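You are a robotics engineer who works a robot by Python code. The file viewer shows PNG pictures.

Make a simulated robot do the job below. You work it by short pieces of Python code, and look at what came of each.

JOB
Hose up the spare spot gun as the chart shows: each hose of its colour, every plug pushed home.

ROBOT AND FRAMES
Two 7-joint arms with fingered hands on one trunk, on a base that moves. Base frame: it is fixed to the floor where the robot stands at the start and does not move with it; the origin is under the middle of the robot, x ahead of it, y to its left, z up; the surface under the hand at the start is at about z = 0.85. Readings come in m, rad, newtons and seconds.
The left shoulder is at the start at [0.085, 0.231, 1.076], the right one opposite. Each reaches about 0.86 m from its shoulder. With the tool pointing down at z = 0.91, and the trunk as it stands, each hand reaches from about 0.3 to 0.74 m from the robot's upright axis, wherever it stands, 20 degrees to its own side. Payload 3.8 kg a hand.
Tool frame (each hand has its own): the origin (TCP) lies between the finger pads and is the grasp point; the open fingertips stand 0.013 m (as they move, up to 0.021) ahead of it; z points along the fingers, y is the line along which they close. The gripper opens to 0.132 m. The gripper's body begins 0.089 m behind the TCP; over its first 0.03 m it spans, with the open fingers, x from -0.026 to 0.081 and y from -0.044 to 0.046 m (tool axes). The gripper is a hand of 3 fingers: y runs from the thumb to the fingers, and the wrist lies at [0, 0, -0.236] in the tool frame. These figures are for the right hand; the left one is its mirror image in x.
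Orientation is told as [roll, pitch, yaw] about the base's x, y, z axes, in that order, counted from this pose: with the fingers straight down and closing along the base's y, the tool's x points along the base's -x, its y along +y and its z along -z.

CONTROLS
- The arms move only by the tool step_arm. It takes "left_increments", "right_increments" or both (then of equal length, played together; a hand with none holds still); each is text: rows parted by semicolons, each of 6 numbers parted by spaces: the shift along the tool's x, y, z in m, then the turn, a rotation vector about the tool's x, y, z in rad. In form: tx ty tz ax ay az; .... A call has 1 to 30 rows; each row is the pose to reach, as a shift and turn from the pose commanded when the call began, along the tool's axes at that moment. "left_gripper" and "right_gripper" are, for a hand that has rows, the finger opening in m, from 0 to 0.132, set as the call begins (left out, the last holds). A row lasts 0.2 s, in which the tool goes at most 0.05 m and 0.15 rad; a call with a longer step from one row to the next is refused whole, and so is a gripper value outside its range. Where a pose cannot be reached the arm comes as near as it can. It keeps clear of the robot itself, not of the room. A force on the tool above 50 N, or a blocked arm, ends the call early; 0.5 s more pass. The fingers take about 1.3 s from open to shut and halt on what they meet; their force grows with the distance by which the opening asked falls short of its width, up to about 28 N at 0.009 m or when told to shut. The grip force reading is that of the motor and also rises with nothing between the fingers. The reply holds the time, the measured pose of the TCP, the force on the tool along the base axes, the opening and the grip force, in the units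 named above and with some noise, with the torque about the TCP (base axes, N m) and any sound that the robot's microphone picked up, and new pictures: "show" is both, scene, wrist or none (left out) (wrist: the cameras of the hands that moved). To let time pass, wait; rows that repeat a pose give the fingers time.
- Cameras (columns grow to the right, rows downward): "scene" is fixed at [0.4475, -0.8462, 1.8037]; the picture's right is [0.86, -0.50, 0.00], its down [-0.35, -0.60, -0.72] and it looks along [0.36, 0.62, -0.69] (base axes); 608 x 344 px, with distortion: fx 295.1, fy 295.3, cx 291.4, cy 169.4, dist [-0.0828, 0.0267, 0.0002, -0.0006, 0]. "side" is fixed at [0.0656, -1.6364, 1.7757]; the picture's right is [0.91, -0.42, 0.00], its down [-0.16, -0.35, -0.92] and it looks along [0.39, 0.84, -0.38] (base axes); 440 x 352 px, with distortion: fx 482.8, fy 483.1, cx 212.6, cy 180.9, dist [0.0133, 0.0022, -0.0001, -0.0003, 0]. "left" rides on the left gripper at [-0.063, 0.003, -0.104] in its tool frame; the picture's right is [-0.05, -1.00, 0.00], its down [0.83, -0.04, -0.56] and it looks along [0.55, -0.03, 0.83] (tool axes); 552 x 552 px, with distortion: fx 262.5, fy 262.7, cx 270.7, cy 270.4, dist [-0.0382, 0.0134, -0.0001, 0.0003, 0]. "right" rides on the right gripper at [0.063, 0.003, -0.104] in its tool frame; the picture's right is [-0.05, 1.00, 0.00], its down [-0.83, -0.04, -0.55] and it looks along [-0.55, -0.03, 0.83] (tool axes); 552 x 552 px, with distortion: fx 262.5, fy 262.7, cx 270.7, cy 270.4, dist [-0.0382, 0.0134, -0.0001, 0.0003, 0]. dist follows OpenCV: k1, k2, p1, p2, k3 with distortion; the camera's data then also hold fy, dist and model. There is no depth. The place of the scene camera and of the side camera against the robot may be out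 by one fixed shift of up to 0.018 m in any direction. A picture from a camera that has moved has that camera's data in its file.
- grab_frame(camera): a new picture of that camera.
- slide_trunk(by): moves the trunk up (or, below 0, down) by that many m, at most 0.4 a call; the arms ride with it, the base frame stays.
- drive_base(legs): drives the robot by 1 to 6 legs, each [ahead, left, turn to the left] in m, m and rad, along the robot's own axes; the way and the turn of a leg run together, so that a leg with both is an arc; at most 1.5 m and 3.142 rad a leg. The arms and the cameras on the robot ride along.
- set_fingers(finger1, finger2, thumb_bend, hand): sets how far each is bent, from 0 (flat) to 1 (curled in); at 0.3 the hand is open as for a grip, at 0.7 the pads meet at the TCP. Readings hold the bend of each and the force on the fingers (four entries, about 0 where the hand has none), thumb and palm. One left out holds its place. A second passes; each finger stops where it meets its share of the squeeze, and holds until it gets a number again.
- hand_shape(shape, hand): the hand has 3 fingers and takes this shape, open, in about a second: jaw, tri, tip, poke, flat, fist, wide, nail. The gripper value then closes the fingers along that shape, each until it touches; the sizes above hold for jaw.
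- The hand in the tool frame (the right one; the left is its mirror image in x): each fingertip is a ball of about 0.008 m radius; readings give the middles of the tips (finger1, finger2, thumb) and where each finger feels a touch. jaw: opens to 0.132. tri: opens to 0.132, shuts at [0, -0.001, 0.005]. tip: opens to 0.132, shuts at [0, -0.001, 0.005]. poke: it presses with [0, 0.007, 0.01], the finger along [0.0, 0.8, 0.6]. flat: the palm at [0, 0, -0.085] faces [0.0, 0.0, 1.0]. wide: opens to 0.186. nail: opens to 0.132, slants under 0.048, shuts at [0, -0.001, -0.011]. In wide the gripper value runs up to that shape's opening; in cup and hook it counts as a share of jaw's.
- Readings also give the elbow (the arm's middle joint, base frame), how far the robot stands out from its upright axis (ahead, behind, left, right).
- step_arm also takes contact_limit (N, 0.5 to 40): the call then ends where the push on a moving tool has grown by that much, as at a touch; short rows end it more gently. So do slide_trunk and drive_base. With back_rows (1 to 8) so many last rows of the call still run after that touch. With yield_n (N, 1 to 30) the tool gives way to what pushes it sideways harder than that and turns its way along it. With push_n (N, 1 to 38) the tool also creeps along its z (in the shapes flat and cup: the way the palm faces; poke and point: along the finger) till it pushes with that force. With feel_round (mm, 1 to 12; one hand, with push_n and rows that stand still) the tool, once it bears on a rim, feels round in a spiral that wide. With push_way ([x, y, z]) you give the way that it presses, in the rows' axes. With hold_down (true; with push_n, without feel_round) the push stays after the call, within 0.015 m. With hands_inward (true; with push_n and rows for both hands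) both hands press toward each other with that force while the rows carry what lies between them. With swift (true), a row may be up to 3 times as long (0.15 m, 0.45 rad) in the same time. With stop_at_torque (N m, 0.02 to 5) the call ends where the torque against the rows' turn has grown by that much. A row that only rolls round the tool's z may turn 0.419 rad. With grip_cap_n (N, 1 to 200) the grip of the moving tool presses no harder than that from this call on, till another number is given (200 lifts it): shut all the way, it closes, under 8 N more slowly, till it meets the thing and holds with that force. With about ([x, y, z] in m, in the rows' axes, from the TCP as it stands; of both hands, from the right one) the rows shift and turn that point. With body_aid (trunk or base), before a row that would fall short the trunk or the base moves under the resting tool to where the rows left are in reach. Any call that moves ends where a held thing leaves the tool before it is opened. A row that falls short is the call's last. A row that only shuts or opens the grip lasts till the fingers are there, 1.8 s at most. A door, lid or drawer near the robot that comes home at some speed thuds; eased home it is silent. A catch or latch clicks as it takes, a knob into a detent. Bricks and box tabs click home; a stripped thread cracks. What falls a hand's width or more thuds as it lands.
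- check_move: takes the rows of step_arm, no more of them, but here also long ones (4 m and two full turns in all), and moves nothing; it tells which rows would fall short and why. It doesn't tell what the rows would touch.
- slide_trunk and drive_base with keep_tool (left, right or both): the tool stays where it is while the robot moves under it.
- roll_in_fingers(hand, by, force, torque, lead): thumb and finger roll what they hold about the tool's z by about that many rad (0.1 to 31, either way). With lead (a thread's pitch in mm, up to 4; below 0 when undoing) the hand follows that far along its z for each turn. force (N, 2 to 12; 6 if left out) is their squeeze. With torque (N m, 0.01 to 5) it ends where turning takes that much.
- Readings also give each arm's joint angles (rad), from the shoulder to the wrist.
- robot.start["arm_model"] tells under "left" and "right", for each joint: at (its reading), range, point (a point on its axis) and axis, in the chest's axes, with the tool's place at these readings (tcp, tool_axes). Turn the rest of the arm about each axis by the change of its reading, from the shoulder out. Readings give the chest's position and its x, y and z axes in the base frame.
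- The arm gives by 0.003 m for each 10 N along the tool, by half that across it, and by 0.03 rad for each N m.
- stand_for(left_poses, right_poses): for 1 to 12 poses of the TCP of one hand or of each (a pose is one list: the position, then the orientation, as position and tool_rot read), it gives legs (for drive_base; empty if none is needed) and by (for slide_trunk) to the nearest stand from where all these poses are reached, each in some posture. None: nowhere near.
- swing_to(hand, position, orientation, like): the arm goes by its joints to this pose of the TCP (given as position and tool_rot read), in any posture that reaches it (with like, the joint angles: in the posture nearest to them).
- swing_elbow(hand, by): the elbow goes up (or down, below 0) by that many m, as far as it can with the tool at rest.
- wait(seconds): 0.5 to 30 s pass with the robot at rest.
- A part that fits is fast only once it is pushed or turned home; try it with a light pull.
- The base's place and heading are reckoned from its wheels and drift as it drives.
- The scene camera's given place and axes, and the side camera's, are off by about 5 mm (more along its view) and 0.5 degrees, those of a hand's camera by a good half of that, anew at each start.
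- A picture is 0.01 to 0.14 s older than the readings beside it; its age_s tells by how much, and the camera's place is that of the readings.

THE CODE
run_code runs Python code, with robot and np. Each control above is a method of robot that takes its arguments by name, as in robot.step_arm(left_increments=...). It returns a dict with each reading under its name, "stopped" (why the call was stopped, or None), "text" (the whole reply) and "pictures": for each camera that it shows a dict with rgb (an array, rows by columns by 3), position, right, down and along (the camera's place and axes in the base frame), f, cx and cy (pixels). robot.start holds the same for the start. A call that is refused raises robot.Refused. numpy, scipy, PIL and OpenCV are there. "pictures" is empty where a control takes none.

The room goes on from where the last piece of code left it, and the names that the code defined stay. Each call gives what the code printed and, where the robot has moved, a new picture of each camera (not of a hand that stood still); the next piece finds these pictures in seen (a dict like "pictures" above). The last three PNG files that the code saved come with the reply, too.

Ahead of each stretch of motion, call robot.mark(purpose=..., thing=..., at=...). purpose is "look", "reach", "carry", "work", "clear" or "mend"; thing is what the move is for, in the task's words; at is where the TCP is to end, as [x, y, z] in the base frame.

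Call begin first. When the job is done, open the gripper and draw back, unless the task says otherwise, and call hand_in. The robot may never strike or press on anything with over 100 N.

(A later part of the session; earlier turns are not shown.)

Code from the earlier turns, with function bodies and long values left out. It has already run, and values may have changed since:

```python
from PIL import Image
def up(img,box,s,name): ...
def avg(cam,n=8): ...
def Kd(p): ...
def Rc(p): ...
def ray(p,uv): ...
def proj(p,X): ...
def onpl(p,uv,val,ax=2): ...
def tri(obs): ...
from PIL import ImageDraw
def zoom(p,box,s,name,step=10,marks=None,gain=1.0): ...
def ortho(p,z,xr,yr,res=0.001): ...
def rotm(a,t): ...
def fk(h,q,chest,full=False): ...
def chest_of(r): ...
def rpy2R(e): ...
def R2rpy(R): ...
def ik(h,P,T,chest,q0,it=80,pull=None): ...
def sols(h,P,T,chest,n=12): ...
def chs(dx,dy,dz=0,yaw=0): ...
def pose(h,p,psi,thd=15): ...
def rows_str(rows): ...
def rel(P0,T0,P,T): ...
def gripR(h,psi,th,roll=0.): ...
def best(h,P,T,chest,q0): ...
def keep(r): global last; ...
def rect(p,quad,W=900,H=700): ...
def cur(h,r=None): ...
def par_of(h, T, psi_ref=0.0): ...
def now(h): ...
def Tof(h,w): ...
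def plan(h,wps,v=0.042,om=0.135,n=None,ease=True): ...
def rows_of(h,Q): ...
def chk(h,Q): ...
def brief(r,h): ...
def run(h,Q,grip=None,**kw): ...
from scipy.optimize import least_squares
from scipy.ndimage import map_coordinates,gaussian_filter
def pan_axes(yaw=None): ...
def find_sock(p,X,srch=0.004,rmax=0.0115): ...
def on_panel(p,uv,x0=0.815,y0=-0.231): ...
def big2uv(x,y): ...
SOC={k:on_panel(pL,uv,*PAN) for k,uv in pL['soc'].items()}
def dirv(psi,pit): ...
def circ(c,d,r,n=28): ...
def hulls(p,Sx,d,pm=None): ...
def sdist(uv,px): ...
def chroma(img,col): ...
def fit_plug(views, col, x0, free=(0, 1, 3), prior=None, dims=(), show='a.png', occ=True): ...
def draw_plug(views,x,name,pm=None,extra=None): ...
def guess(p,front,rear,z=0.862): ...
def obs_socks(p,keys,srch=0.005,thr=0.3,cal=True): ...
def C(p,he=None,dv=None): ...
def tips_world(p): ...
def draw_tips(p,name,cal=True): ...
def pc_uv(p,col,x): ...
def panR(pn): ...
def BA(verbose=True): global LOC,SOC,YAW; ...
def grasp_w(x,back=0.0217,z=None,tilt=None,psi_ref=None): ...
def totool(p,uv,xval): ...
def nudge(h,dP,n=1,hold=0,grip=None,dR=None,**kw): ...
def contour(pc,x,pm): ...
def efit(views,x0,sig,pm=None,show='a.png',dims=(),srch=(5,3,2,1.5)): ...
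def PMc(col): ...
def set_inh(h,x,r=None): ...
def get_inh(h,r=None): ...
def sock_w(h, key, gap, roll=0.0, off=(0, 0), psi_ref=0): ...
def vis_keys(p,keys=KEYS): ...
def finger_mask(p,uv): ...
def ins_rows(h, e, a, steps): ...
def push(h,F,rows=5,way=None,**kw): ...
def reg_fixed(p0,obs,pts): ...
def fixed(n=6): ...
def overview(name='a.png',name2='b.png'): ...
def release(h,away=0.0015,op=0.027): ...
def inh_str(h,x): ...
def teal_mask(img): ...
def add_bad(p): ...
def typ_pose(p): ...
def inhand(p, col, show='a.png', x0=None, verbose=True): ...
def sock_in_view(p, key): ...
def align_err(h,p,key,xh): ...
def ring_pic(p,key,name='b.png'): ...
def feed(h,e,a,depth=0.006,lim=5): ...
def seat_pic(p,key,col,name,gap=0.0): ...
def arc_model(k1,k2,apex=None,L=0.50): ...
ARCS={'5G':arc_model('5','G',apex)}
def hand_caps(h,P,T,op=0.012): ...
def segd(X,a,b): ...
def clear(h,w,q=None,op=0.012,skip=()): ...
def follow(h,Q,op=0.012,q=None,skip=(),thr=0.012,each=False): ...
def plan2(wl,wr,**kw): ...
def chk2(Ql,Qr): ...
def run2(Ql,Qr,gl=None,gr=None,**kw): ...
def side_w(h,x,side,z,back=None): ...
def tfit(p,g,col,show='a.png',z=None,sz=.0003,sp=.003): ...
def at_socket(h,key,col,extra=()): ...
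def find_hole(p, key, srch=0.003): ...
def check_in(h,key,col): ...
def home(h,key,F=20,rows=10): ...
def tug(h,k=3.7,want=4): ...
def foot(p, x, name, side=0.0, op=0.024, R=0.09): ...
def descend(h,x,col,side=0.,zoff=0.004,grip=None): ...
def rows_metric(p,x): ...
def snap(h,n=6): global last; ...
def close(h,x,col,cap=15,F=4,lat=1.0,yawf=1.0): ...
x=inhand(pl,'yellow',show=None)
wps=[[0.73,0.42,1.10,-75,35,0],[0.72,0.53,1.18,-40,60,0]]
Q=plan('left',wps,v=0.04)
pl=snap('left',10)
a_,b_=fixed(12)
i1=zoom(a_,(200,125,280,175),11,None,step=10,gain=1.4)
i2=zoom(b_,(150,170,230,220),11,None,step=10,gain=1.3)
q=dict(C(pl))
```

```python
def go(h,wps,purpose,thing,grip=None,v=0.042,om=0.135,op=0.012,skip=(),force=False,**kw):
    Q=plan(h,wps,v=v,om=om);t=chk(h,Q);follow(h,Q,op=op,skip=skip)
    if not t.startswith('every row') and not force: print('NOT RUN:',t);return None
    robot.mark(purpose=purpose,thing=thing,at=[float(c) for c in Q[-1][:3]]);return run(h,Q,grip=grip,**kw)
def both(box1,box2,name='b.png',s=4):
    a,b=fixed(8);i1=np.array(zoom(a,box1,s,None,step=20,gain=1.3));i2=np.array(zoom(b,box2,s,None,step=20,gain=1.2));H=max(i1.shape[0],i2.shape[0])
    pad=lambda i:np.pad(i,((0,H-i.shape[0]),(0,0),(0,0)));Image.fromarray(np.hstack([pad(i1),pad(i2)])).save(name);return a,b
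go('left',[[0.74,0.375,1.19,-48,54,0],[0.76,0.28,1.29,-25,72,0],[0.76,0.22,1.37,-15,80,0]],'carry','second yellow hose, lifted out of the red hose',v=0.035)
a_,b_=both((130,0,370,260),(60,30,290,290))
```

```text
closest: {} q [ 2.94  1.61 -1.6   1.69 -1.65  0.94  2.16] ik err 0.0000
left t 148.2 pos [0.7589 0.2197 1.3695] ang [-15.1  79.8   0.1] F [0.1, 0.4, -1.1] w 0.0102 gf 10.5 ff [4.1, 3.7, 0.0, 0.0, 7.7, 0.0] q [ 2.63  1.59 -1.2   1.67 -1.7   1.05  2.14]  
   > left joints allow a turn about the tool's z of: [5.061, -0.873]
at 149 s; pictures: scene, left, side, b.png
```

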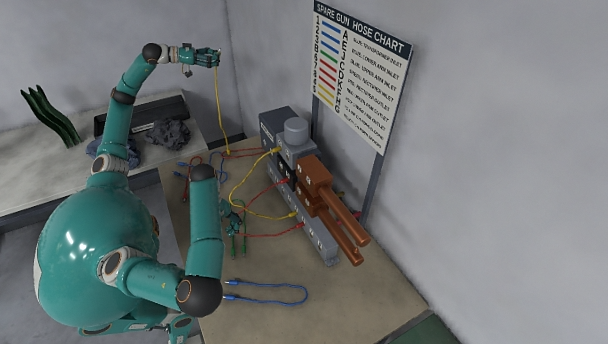

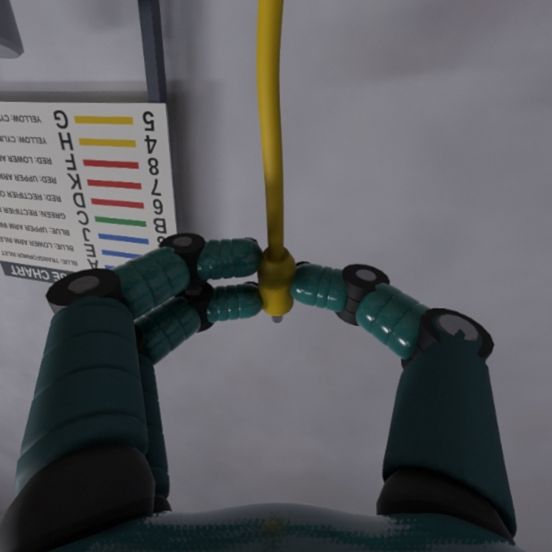

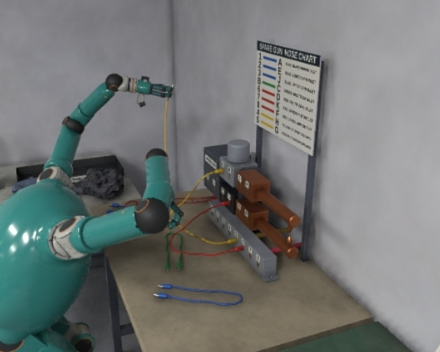

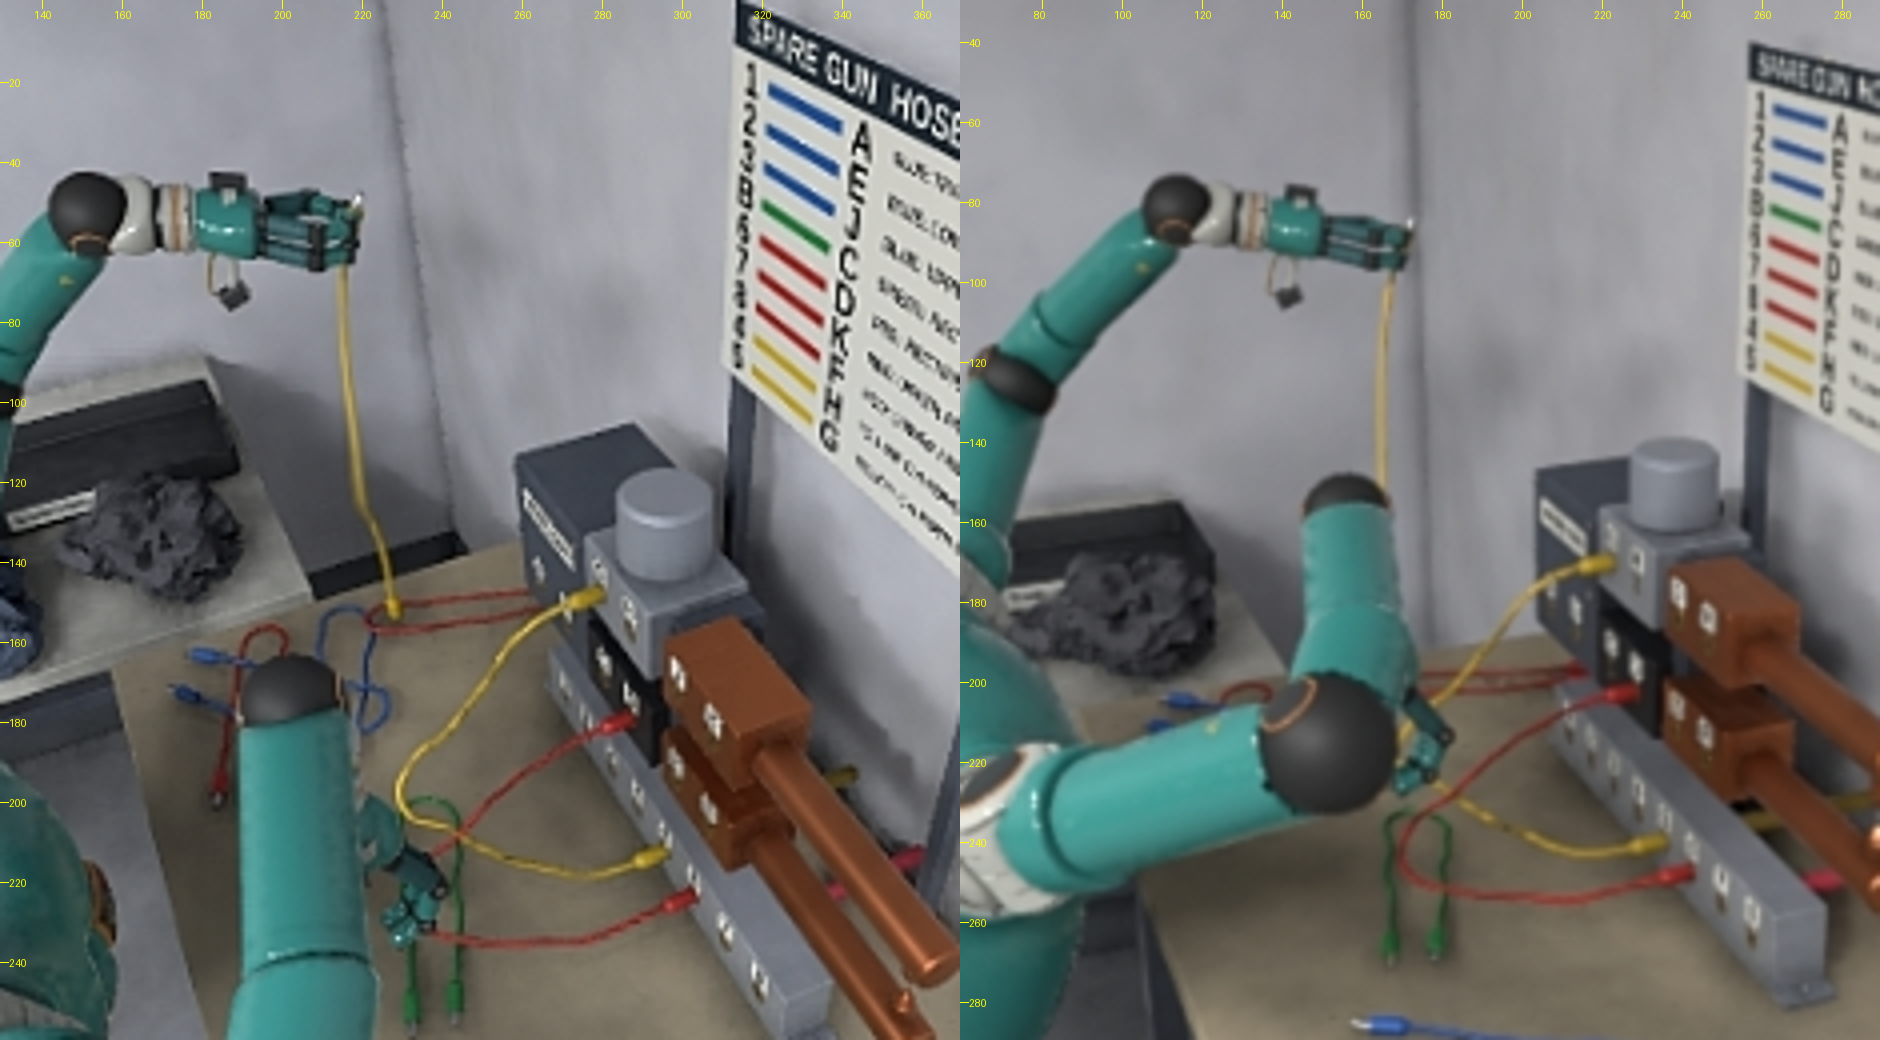

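```python
i1=zoom(a_,(205,110,255,170),12,'a.png',step=5,gain=1.4)
for xx in (0.74,0.75,0.76,0.77): print(xx,onpl(a_,(228.6,155.5),xx,0),onpl(a_,(219.5,125),xx,0))
print(tri([(a_,(215.3,68)),(b_,(166.3,101))]),get_inh('left'))
print(tri([(a_,(218.5,112)),(b_,(164.5,145))]))
```

```text
0.74 [0.74   0.3029 0.8247] [0.74   0.3661 0.9756]
0.75 [0.75   0.3412 0.7915] [0.75   0.4065 0.9475]
0.76 [0.76   0.3796 0.7583] [0.76   0.4469 0.9194]
0.77 [0.77   0.4179 0.7252] [0.77   0.4874 0.8913]
(array([0.7266, 0.2109, 1.3345]), [array([-0.1, -0. ]), array([0.1, 0. ])]) [ 0.7548  0.2238  1.3878 -0.0745  1.195 ]
(array([0.7062, 0.2009, 1.1524]), [array([0.2, 0. ]), array([-0.2, -0.1])])
at 149 s; pictures: a.png
```

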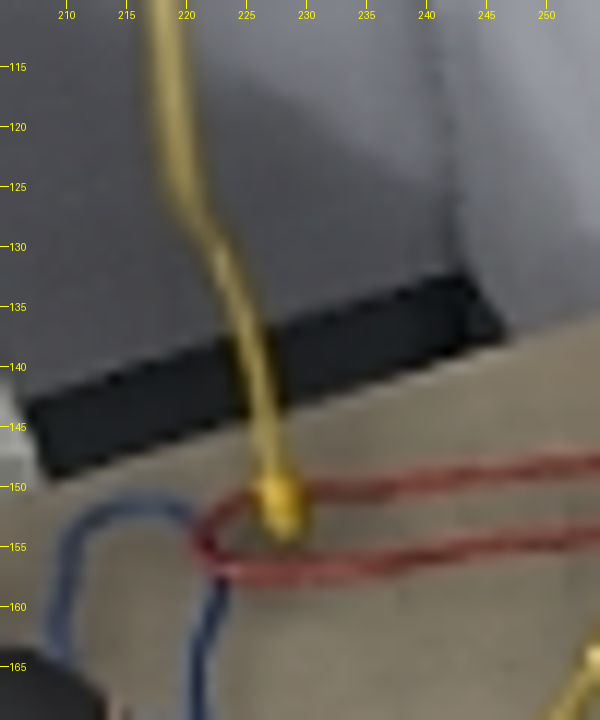

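```python
go('left',[[0.72,0.12,1.385,-22,80,0],[0.60,0.0,1.385,-38,79,0],[0.515,-0.12,1.36,-52,78,0]],'carry','second yellow hose, lower end to the front of the bench',v=0.035)
a_,b_=both((130,0,370,290),(60,30,290,310))
```

```text
closest: {} q [ 2.86  1.16 -1.04  2.02 -1.58  1.03  2.63] ik err 0.0000
left t 152.4 pos [ 0.5161 -0.1197  1.3615] ang [-51.9  78.   -0.1] F [0.0, -0.6, -0.3] w 0.0102 gf 11.0 ff [4.2, 3.7, 0.0, 0.0, 7.5, 0.1] q [ 2.67  1.06 -0.79  2.02 -1.67  1.21  2.62]  
   > left joints allow a turn about the tool's z of: [5.585, -0.349]
at 153 s; pictures: scene, left, side, b.png
```

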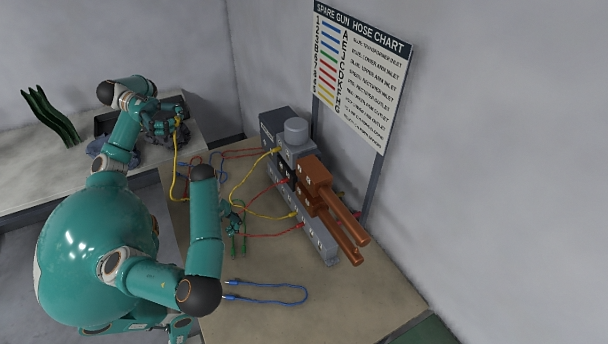

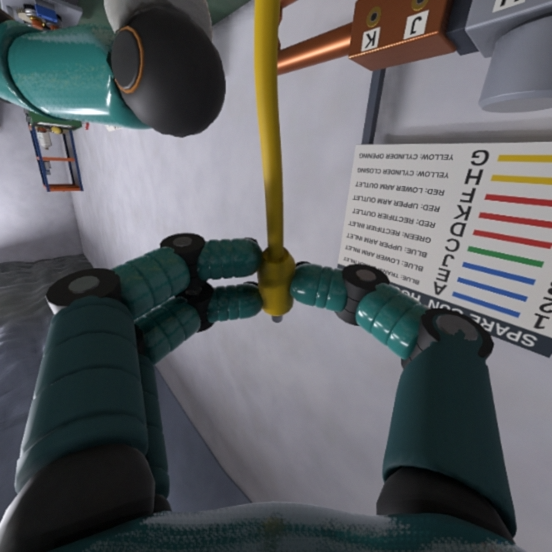

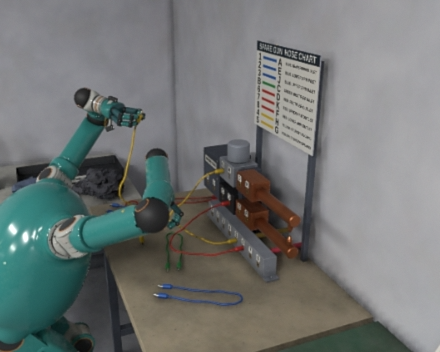

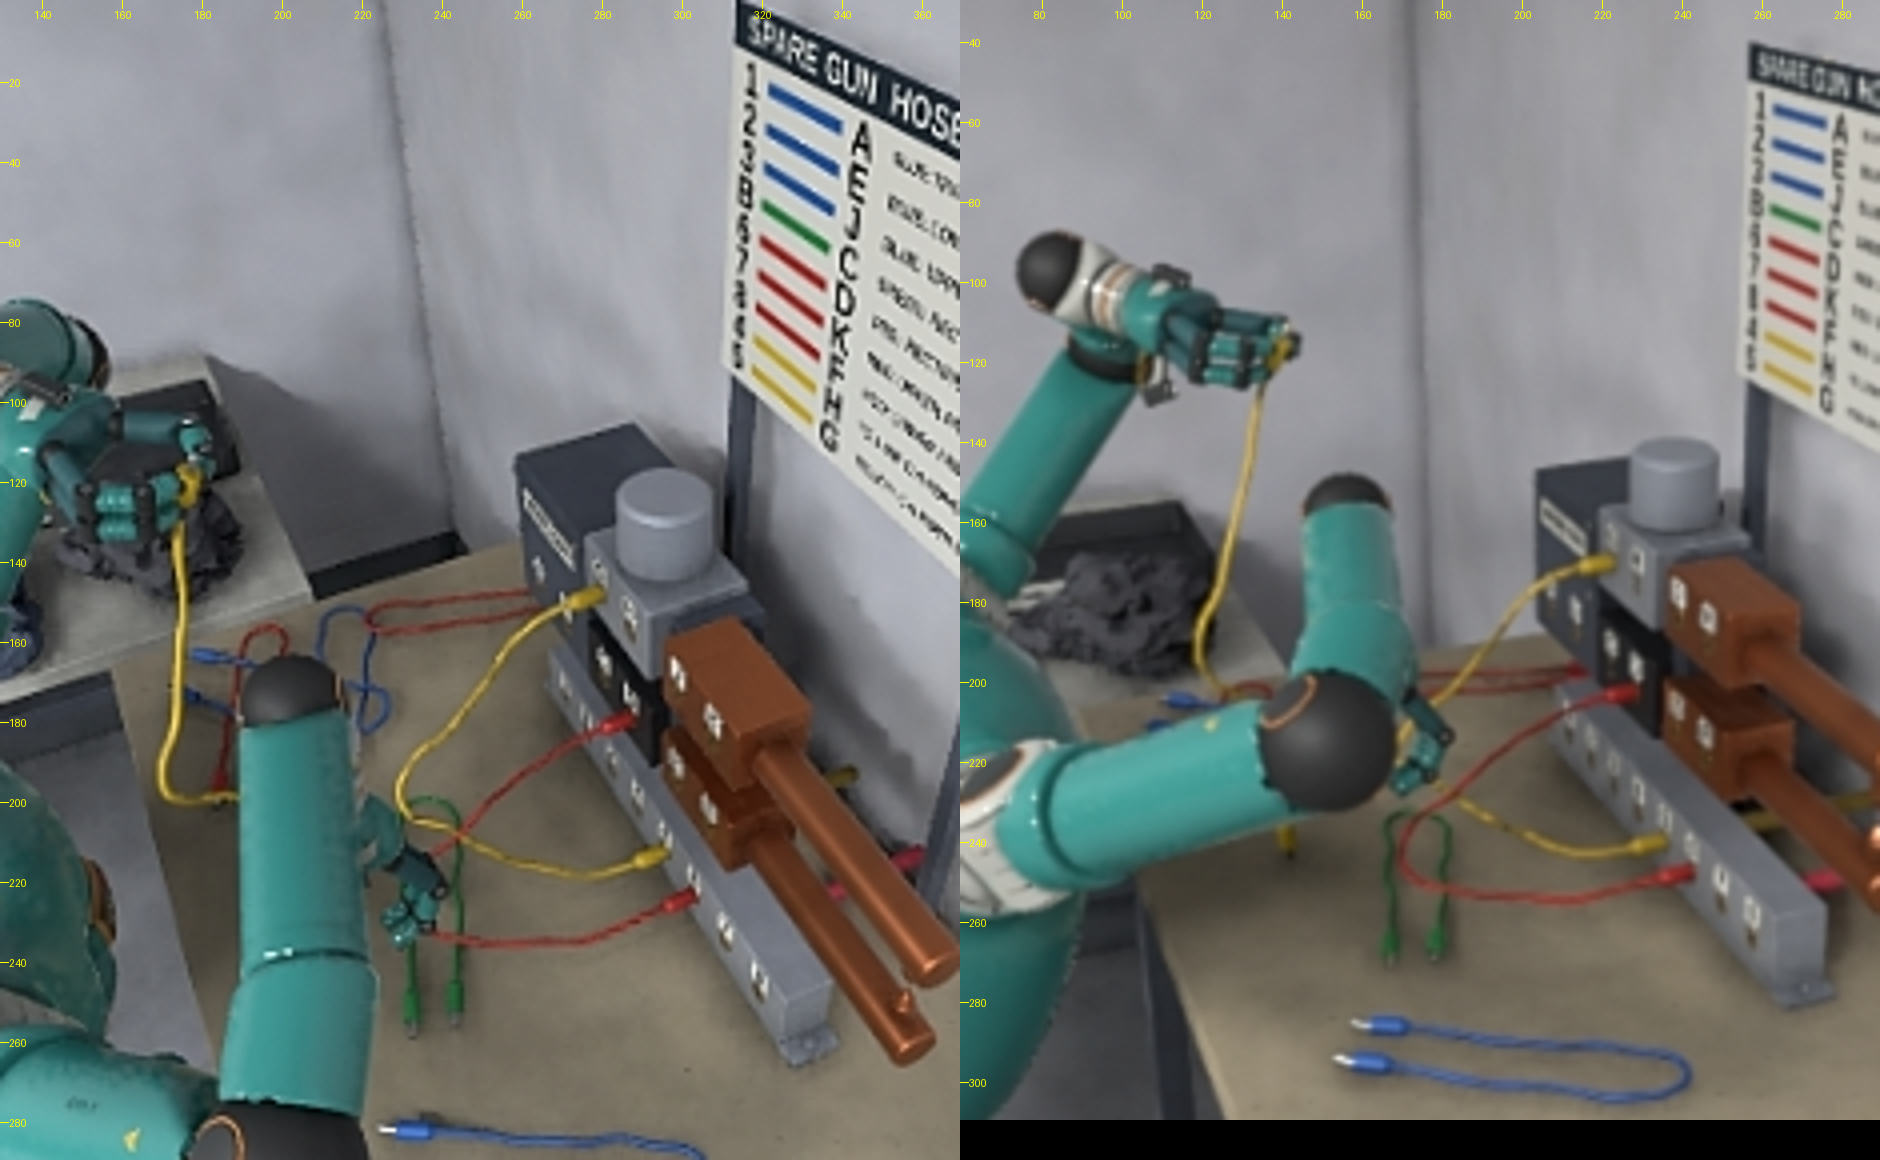

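```python
a_,b_=fixed(14)
zoom(b_,(110,180,180,260),12,'a.png',step=5,gain=1.5)
print(tri([(a_,(170,196)),(b_,(119,191))]))
for z in (0.851,0.87,0.89,0.91): print(onpl(b_,(141.8,243.5),z))
pr=snap('right');Image.fromarray(np.clip(pr['rgb']*1.3,0,255).astype(np.uint8)).save('b.png')
```

```text
(array([ 0.4189, -0.1373,  1.1307]), [array([ 0.1, -0. ]), array([-0.1, -0. ])])
[ 0.5149 -0.0366  0.851 ]
[ 0.5058 -0.0688  0.87  ]
[ 0.4962 -0.1026  0.89  ]
[ 0.4866 -0.1365  0.91  ]
at 153 s; pictures: a.png, b.png
```

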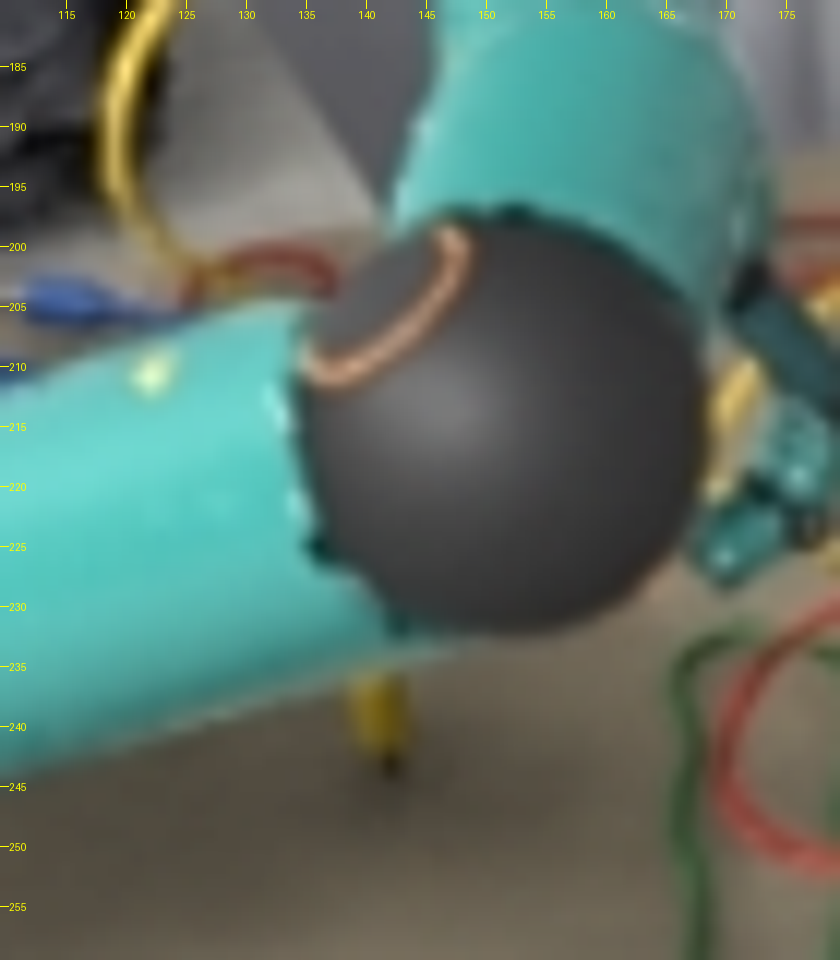

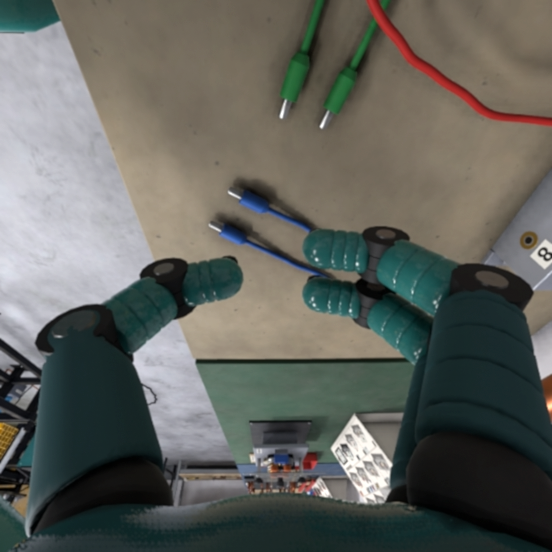

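```python
go('left',[[0.505,-0.11,1.31,-52,77,0],[0.525,-0.01,1.21,-45,72,0],[0.58,0.14,1.11,-30,60,0]],'carry','second yellow hose, lower end laid on the bench',v=0.03)
a_,b_=both((130,60,370,290),(60,80,290,310))
```

```text
closest: {} q [ 0.08  1.82  1.2   2.46 -1.51  1.03  2.37] ik err 0.0000
NOT RUN: left hand would fall short: row 8, 9, 10, 11, 12, 13 (row 8: joint 4 at its end (1 is at the shoulder); short by 0.008 m and 0.017 rad; another posture of the arm reaches the last pose; with body_aid the robot looks for a place from which the rows are in reach)
left fingertips at the last pose, as now bent (base frame): [[0.559, 0.137, 1.105], [0.571, 0.133, 1.125], [0.579, 0.159, 1.115]]
at 153 s; pictures: scene, side, b.png
```

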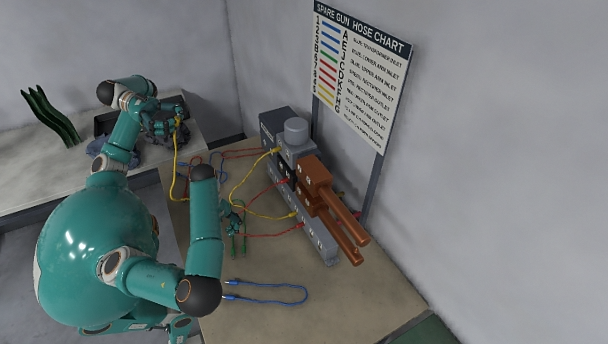

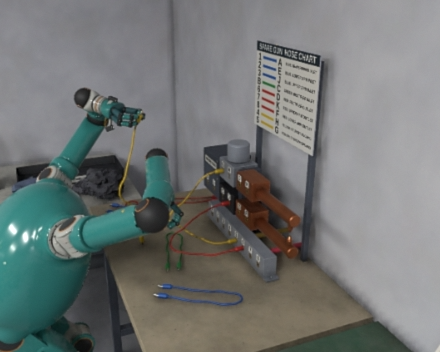

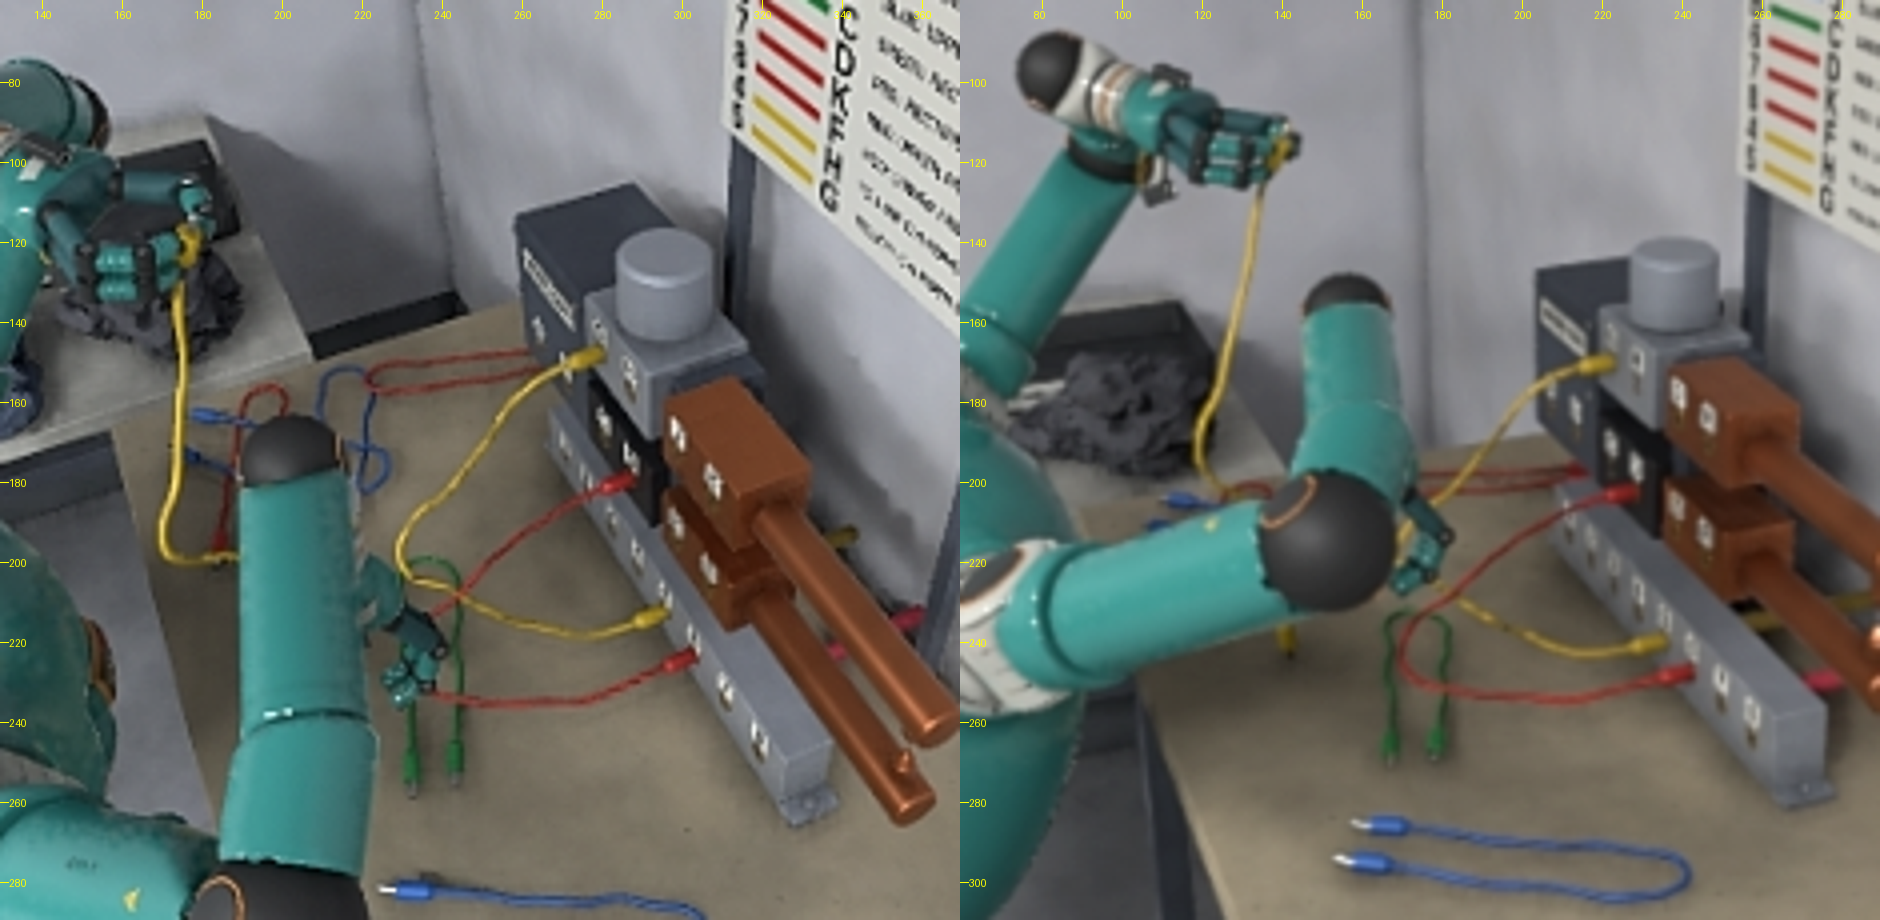

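```python
go('left',[[0.515,-0.11,1.305,-52,68,0],[0.555,-0.01,1.195,-46,48,0],[0.625,0.13,1.09,-38,30,0]],'carry','second yellow hose, lower end laid on the bench',v=0.03)
a_,b_=both((130,60,370,290),(60,80,290,310))
```

```text
closest: {} q [ 2.17  1.55 -0.91  2.08 -1.23  1.5   2.06] ik err 0.0002
left t 156.1 pos [0.6264 0.1315 1.09  ] ang [-38.   30.1   0.3] F [-0.2, 0.5, 0.6] w 0.0112 gf 10.4 ff [4.4, 3.9, 0.0, 0.1, 7.9, 0.1] q [ 2.14  1.55 -0.87  2.08 -1.24  1.51  2.06]  
   > left joints allow a turn about the tool's z of: [5.061, -0.873]
at 156 s; pictures: scene, left, side, b.png
```

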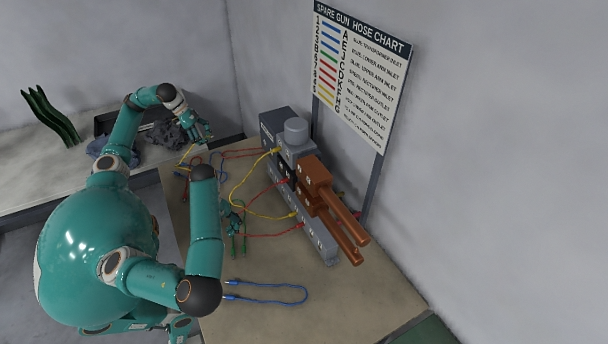

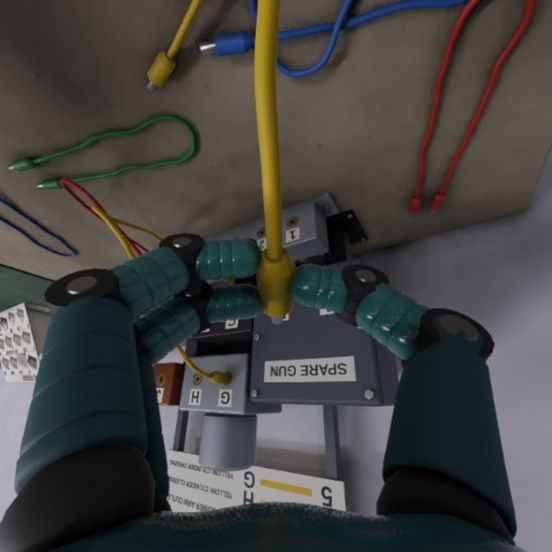

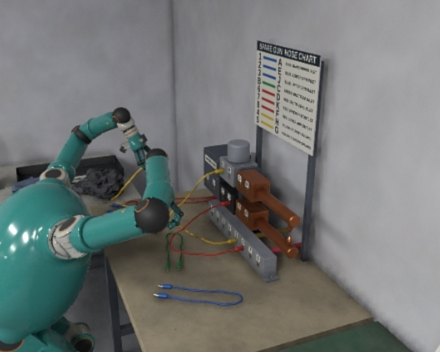

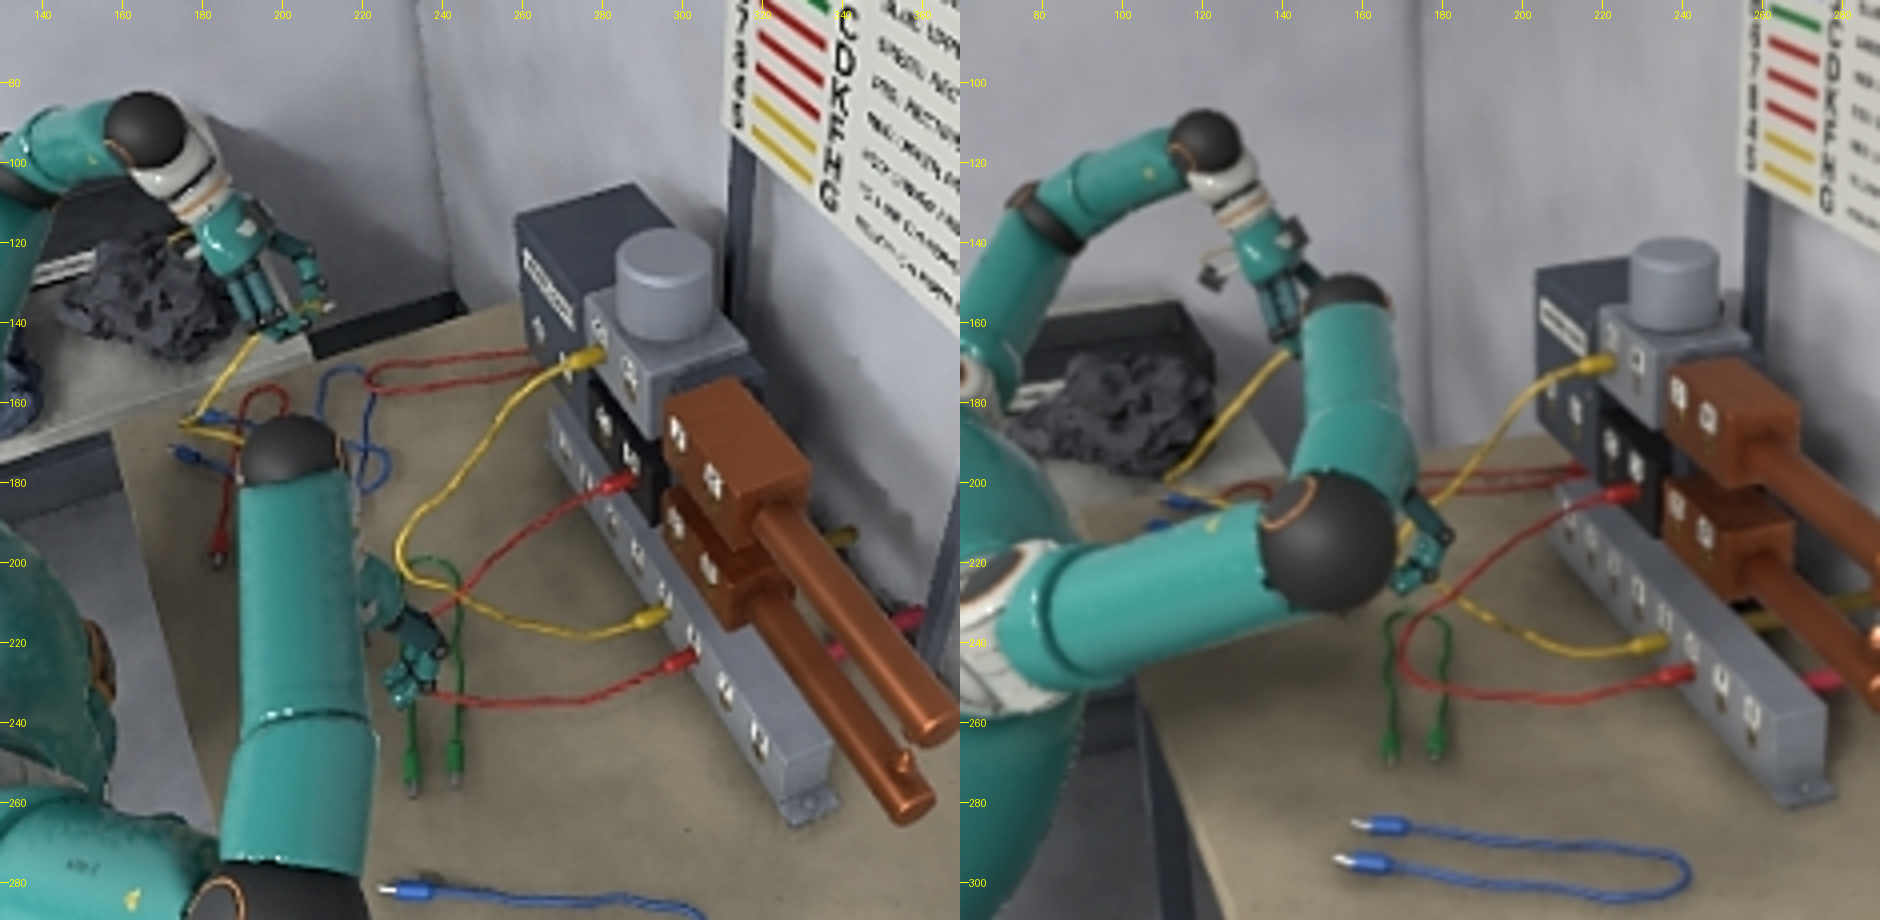

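```python
pl=snap('left',10);pc=C(pl)
g=guess(pc,(155,81),(169,56),0.864);xf=tfit(pl,g,'yellow',show='a.png',sz=0.01,sp=0.3);print(xf,np.degrees(xf[3:]),efit.rms,efit.n)
q=dict(pc);q['rgb']=np.clip(pl['rgb']*1.5,0,255).astype(np.uint8)
ortho(q,0.858,(0.45,1.0),(-0.35,0.38),0.0006).save('b.png')
print(tri([(a_,(175,165.5)),(b_,(111.5,199))]))
```

```text
[ 0.5866  0.0089  0.8618 -1.4523 -0.0897] [-83.2104  -5.1412] 0.1885962997315553 [64]
(array([0.4745, 0.2355, 0.9342]), [array([-0.3, -0.1]), array([0.3, 0.1])])
at 156 s; pictures: a.png, b.png
```

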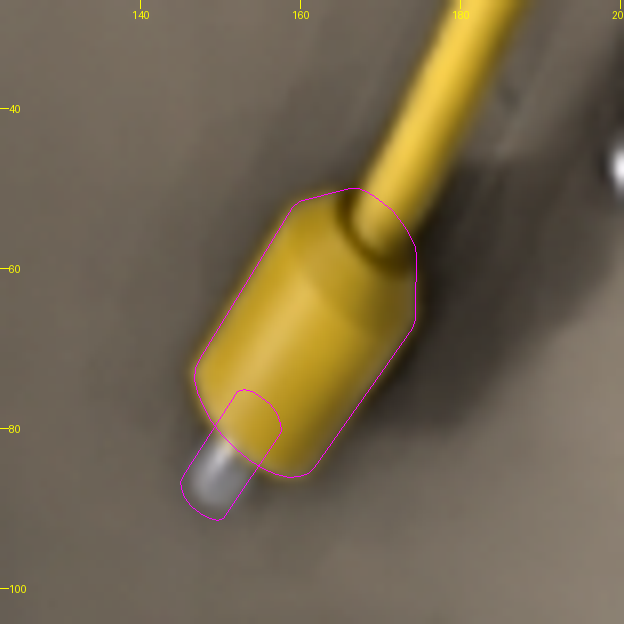

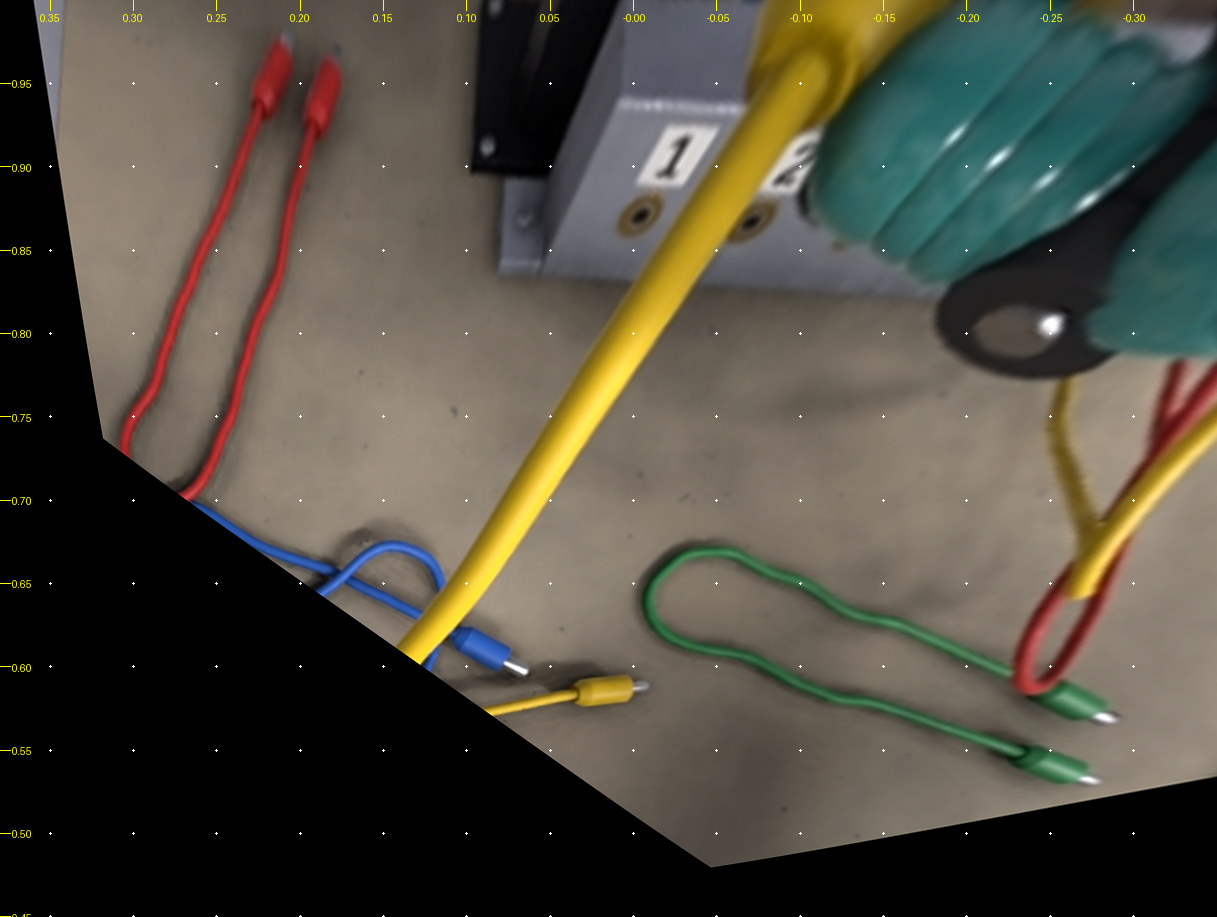

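```python
from scipy.ndimage import distance_transform_edt
from scipy.interpolate import CubicSpline
def cmask(rgb,col):
    f=rgb.astype(float)+6;s=f.sum(-1);R_,G_,B_=f[...,0],f[...,1],f[...,2]
    if col=='yellow': return ((np.minimum(R_,G_)-B_)/s>0.15)&(G_>0.68*R_)&(R_>G_)
    if col=='red': return ((R_-G_)/s>0.13)&((G_-B_)/s<0.075)
    if col=='blue': return ((B_-G_)/s>0.09)&((B_-R_)/s>0.12)
    if col=='green': return ((G_-R_)/s>0.05)&((G_-B_)/s>0.07)
def fit_arc(k1,k2,col,views,X0=None,L=None,N=11):
    n=pan_axes()[0];A_,B_=SOC[k1]-n*.032,SOC[k2]-n*.032
    X0=arc_model(k1,k2) if X0 is None else X0
    s=np.r_[0,np.cumsum(np.linalg.norm(np.diff(X0,axis=0),axis=1))];t=np.linspace(0,1,N)
    P0=np.array([np.interp(t*s[-1],s,X0[:,i]) for i in range(3)]).T[1:-1];dts=[]
    for p in views:
        m=cmask(p['rgb'],col);dts.append(distance_transform_edt(~m)-0.5*np.minimum(distance_transform_edt(m),4)+2)
    u=np.linspace(0,1,70)
    def curve(v):
        P=np.vstack([A_,v.reshape(-1,3),B_]);l=np.linalg.norm(np.diff(P,axis=0),axis=1).sum()
        return P,CubicSpline(t,P,bc_type=((1,-n*l),(1,n*l)))(u)
    for sc in (0.02,0.008,0.004):
        def res(v):
            P,X=curve(v*1e-2);out=[]
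            for p,dt in zip(views,dts):
                zc=(X-p['position'])@p['along'];uv=proj(p,X);H,W=dt.shape
                ins=(zc>.03)&(uv[:,0]>0)&(uv[:,0]<W-1)&(uv[:,1]>0)&(uv[:,1]<H-1)
                d=map_coordinates(dt,[uv[:,1],uv[:,0]],order=1,mode='nearest')*np.abs(zc)/p['f']
                out.append(np.where(ins,d/np.sqrt(d**2+sc**2),.8))
            l=np.linalg.norm(np.diff(P,axis=0),axis=1)
            out+=[(l-l.mean())/.004,np.diff(P,2,axis=0).ravel()/.04,[(l.sum()-(L or 0.47))/.03]]
            return np.concatenate(out)
        P0=least_squares(res,P0.ravel()*1e2,diff_step=1e-3,max_nfev=40).x.reshape(-1,3)*1e-2
    X=curve(P0.ravel())[1];print(k1+k2,'len %.3f'%np.linalg.norm(np.diff(X,axis=0),axis=1).sum(),X[::7].round(3).tolist());return X
def show_arcs(views,boxes,name='a.png',s=4):
    ims=[]
    for p,box in zip(views,boxes):
        sc=max(1,int(880/(box[3]-box[1])));im=zoom(p,box,sc,None,step=0,gain=1.3);d=ImageDraw.Draw(im)
        for X in ARCS.values():
            X=X[(X-p['position'])@p['along']>.03]
            if len(X)==0: continue
            for q in (proj(p,X[::2])-box[:2]+.5)*sc: d.ellipse([q[0]-1.5,q[1]-1.5,q[0]+1.5,q[1]+1.5],fill=(255,0,255))
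        ims.append(np.array(im))
    H=max(i.shape[0] for i in ims);Image.fromarray(np.hstack([np.pad(i,((0,H-i.shape[0]),(0,0),(0,0))) for i in ims])).save(name)
a_,b_=fixed(10);V=[a_,b_,C(pl),C(pr)]
ARCS['5G']=fit_arc('5','G','yellow',V[:3],ARCS['5G']);ARCS['6D']=fit_arc('6','D','red',V,ARCS['6D'])
show_arcs(V[:3],[(215,135,315,255),(160,160,250,265),(0,130,260,410)])
```

```text
5G len 0.501 [[0.793, -0.222, 0.886], [0.745, -0.209, 0.889], [0.703, -0.188, 0.902], [0.665, -0.161, 0.923], [0.63, -0.131, 0.946], [0.611, -0.094, 0.969], [0.65, -0.084, 1.0], [0.687, -0.089, 1.033], [0.722, -0.089, 1.071], [0.759, -0.091, 1.107]]
6D len 0.510 [[0.789, -0.282, 0.886], [0.738, -0.278, 0.882], [0.69, -0.266, 0.882], [0.645, -0.242, 0.885], [0.602, -0.215, 0.887], [0.581, -0.172, 0.901], [0.617, -0.144, 0.926], [0.662, -0.143, 0.951], [0.705, -0.142, 0.979], [0.754, -0.147, 1.0]]
at 156 s; pictures: none, as the robot has not moved
```

```python
show_arcs(V[:2],[(215,135,315,255),(160,160,250,265)],'a.png');show_arcs(V[2:3],[(0,130,260,410)],'b.png')
```

```text
at 156 s; pictures: a.png, b.png
```

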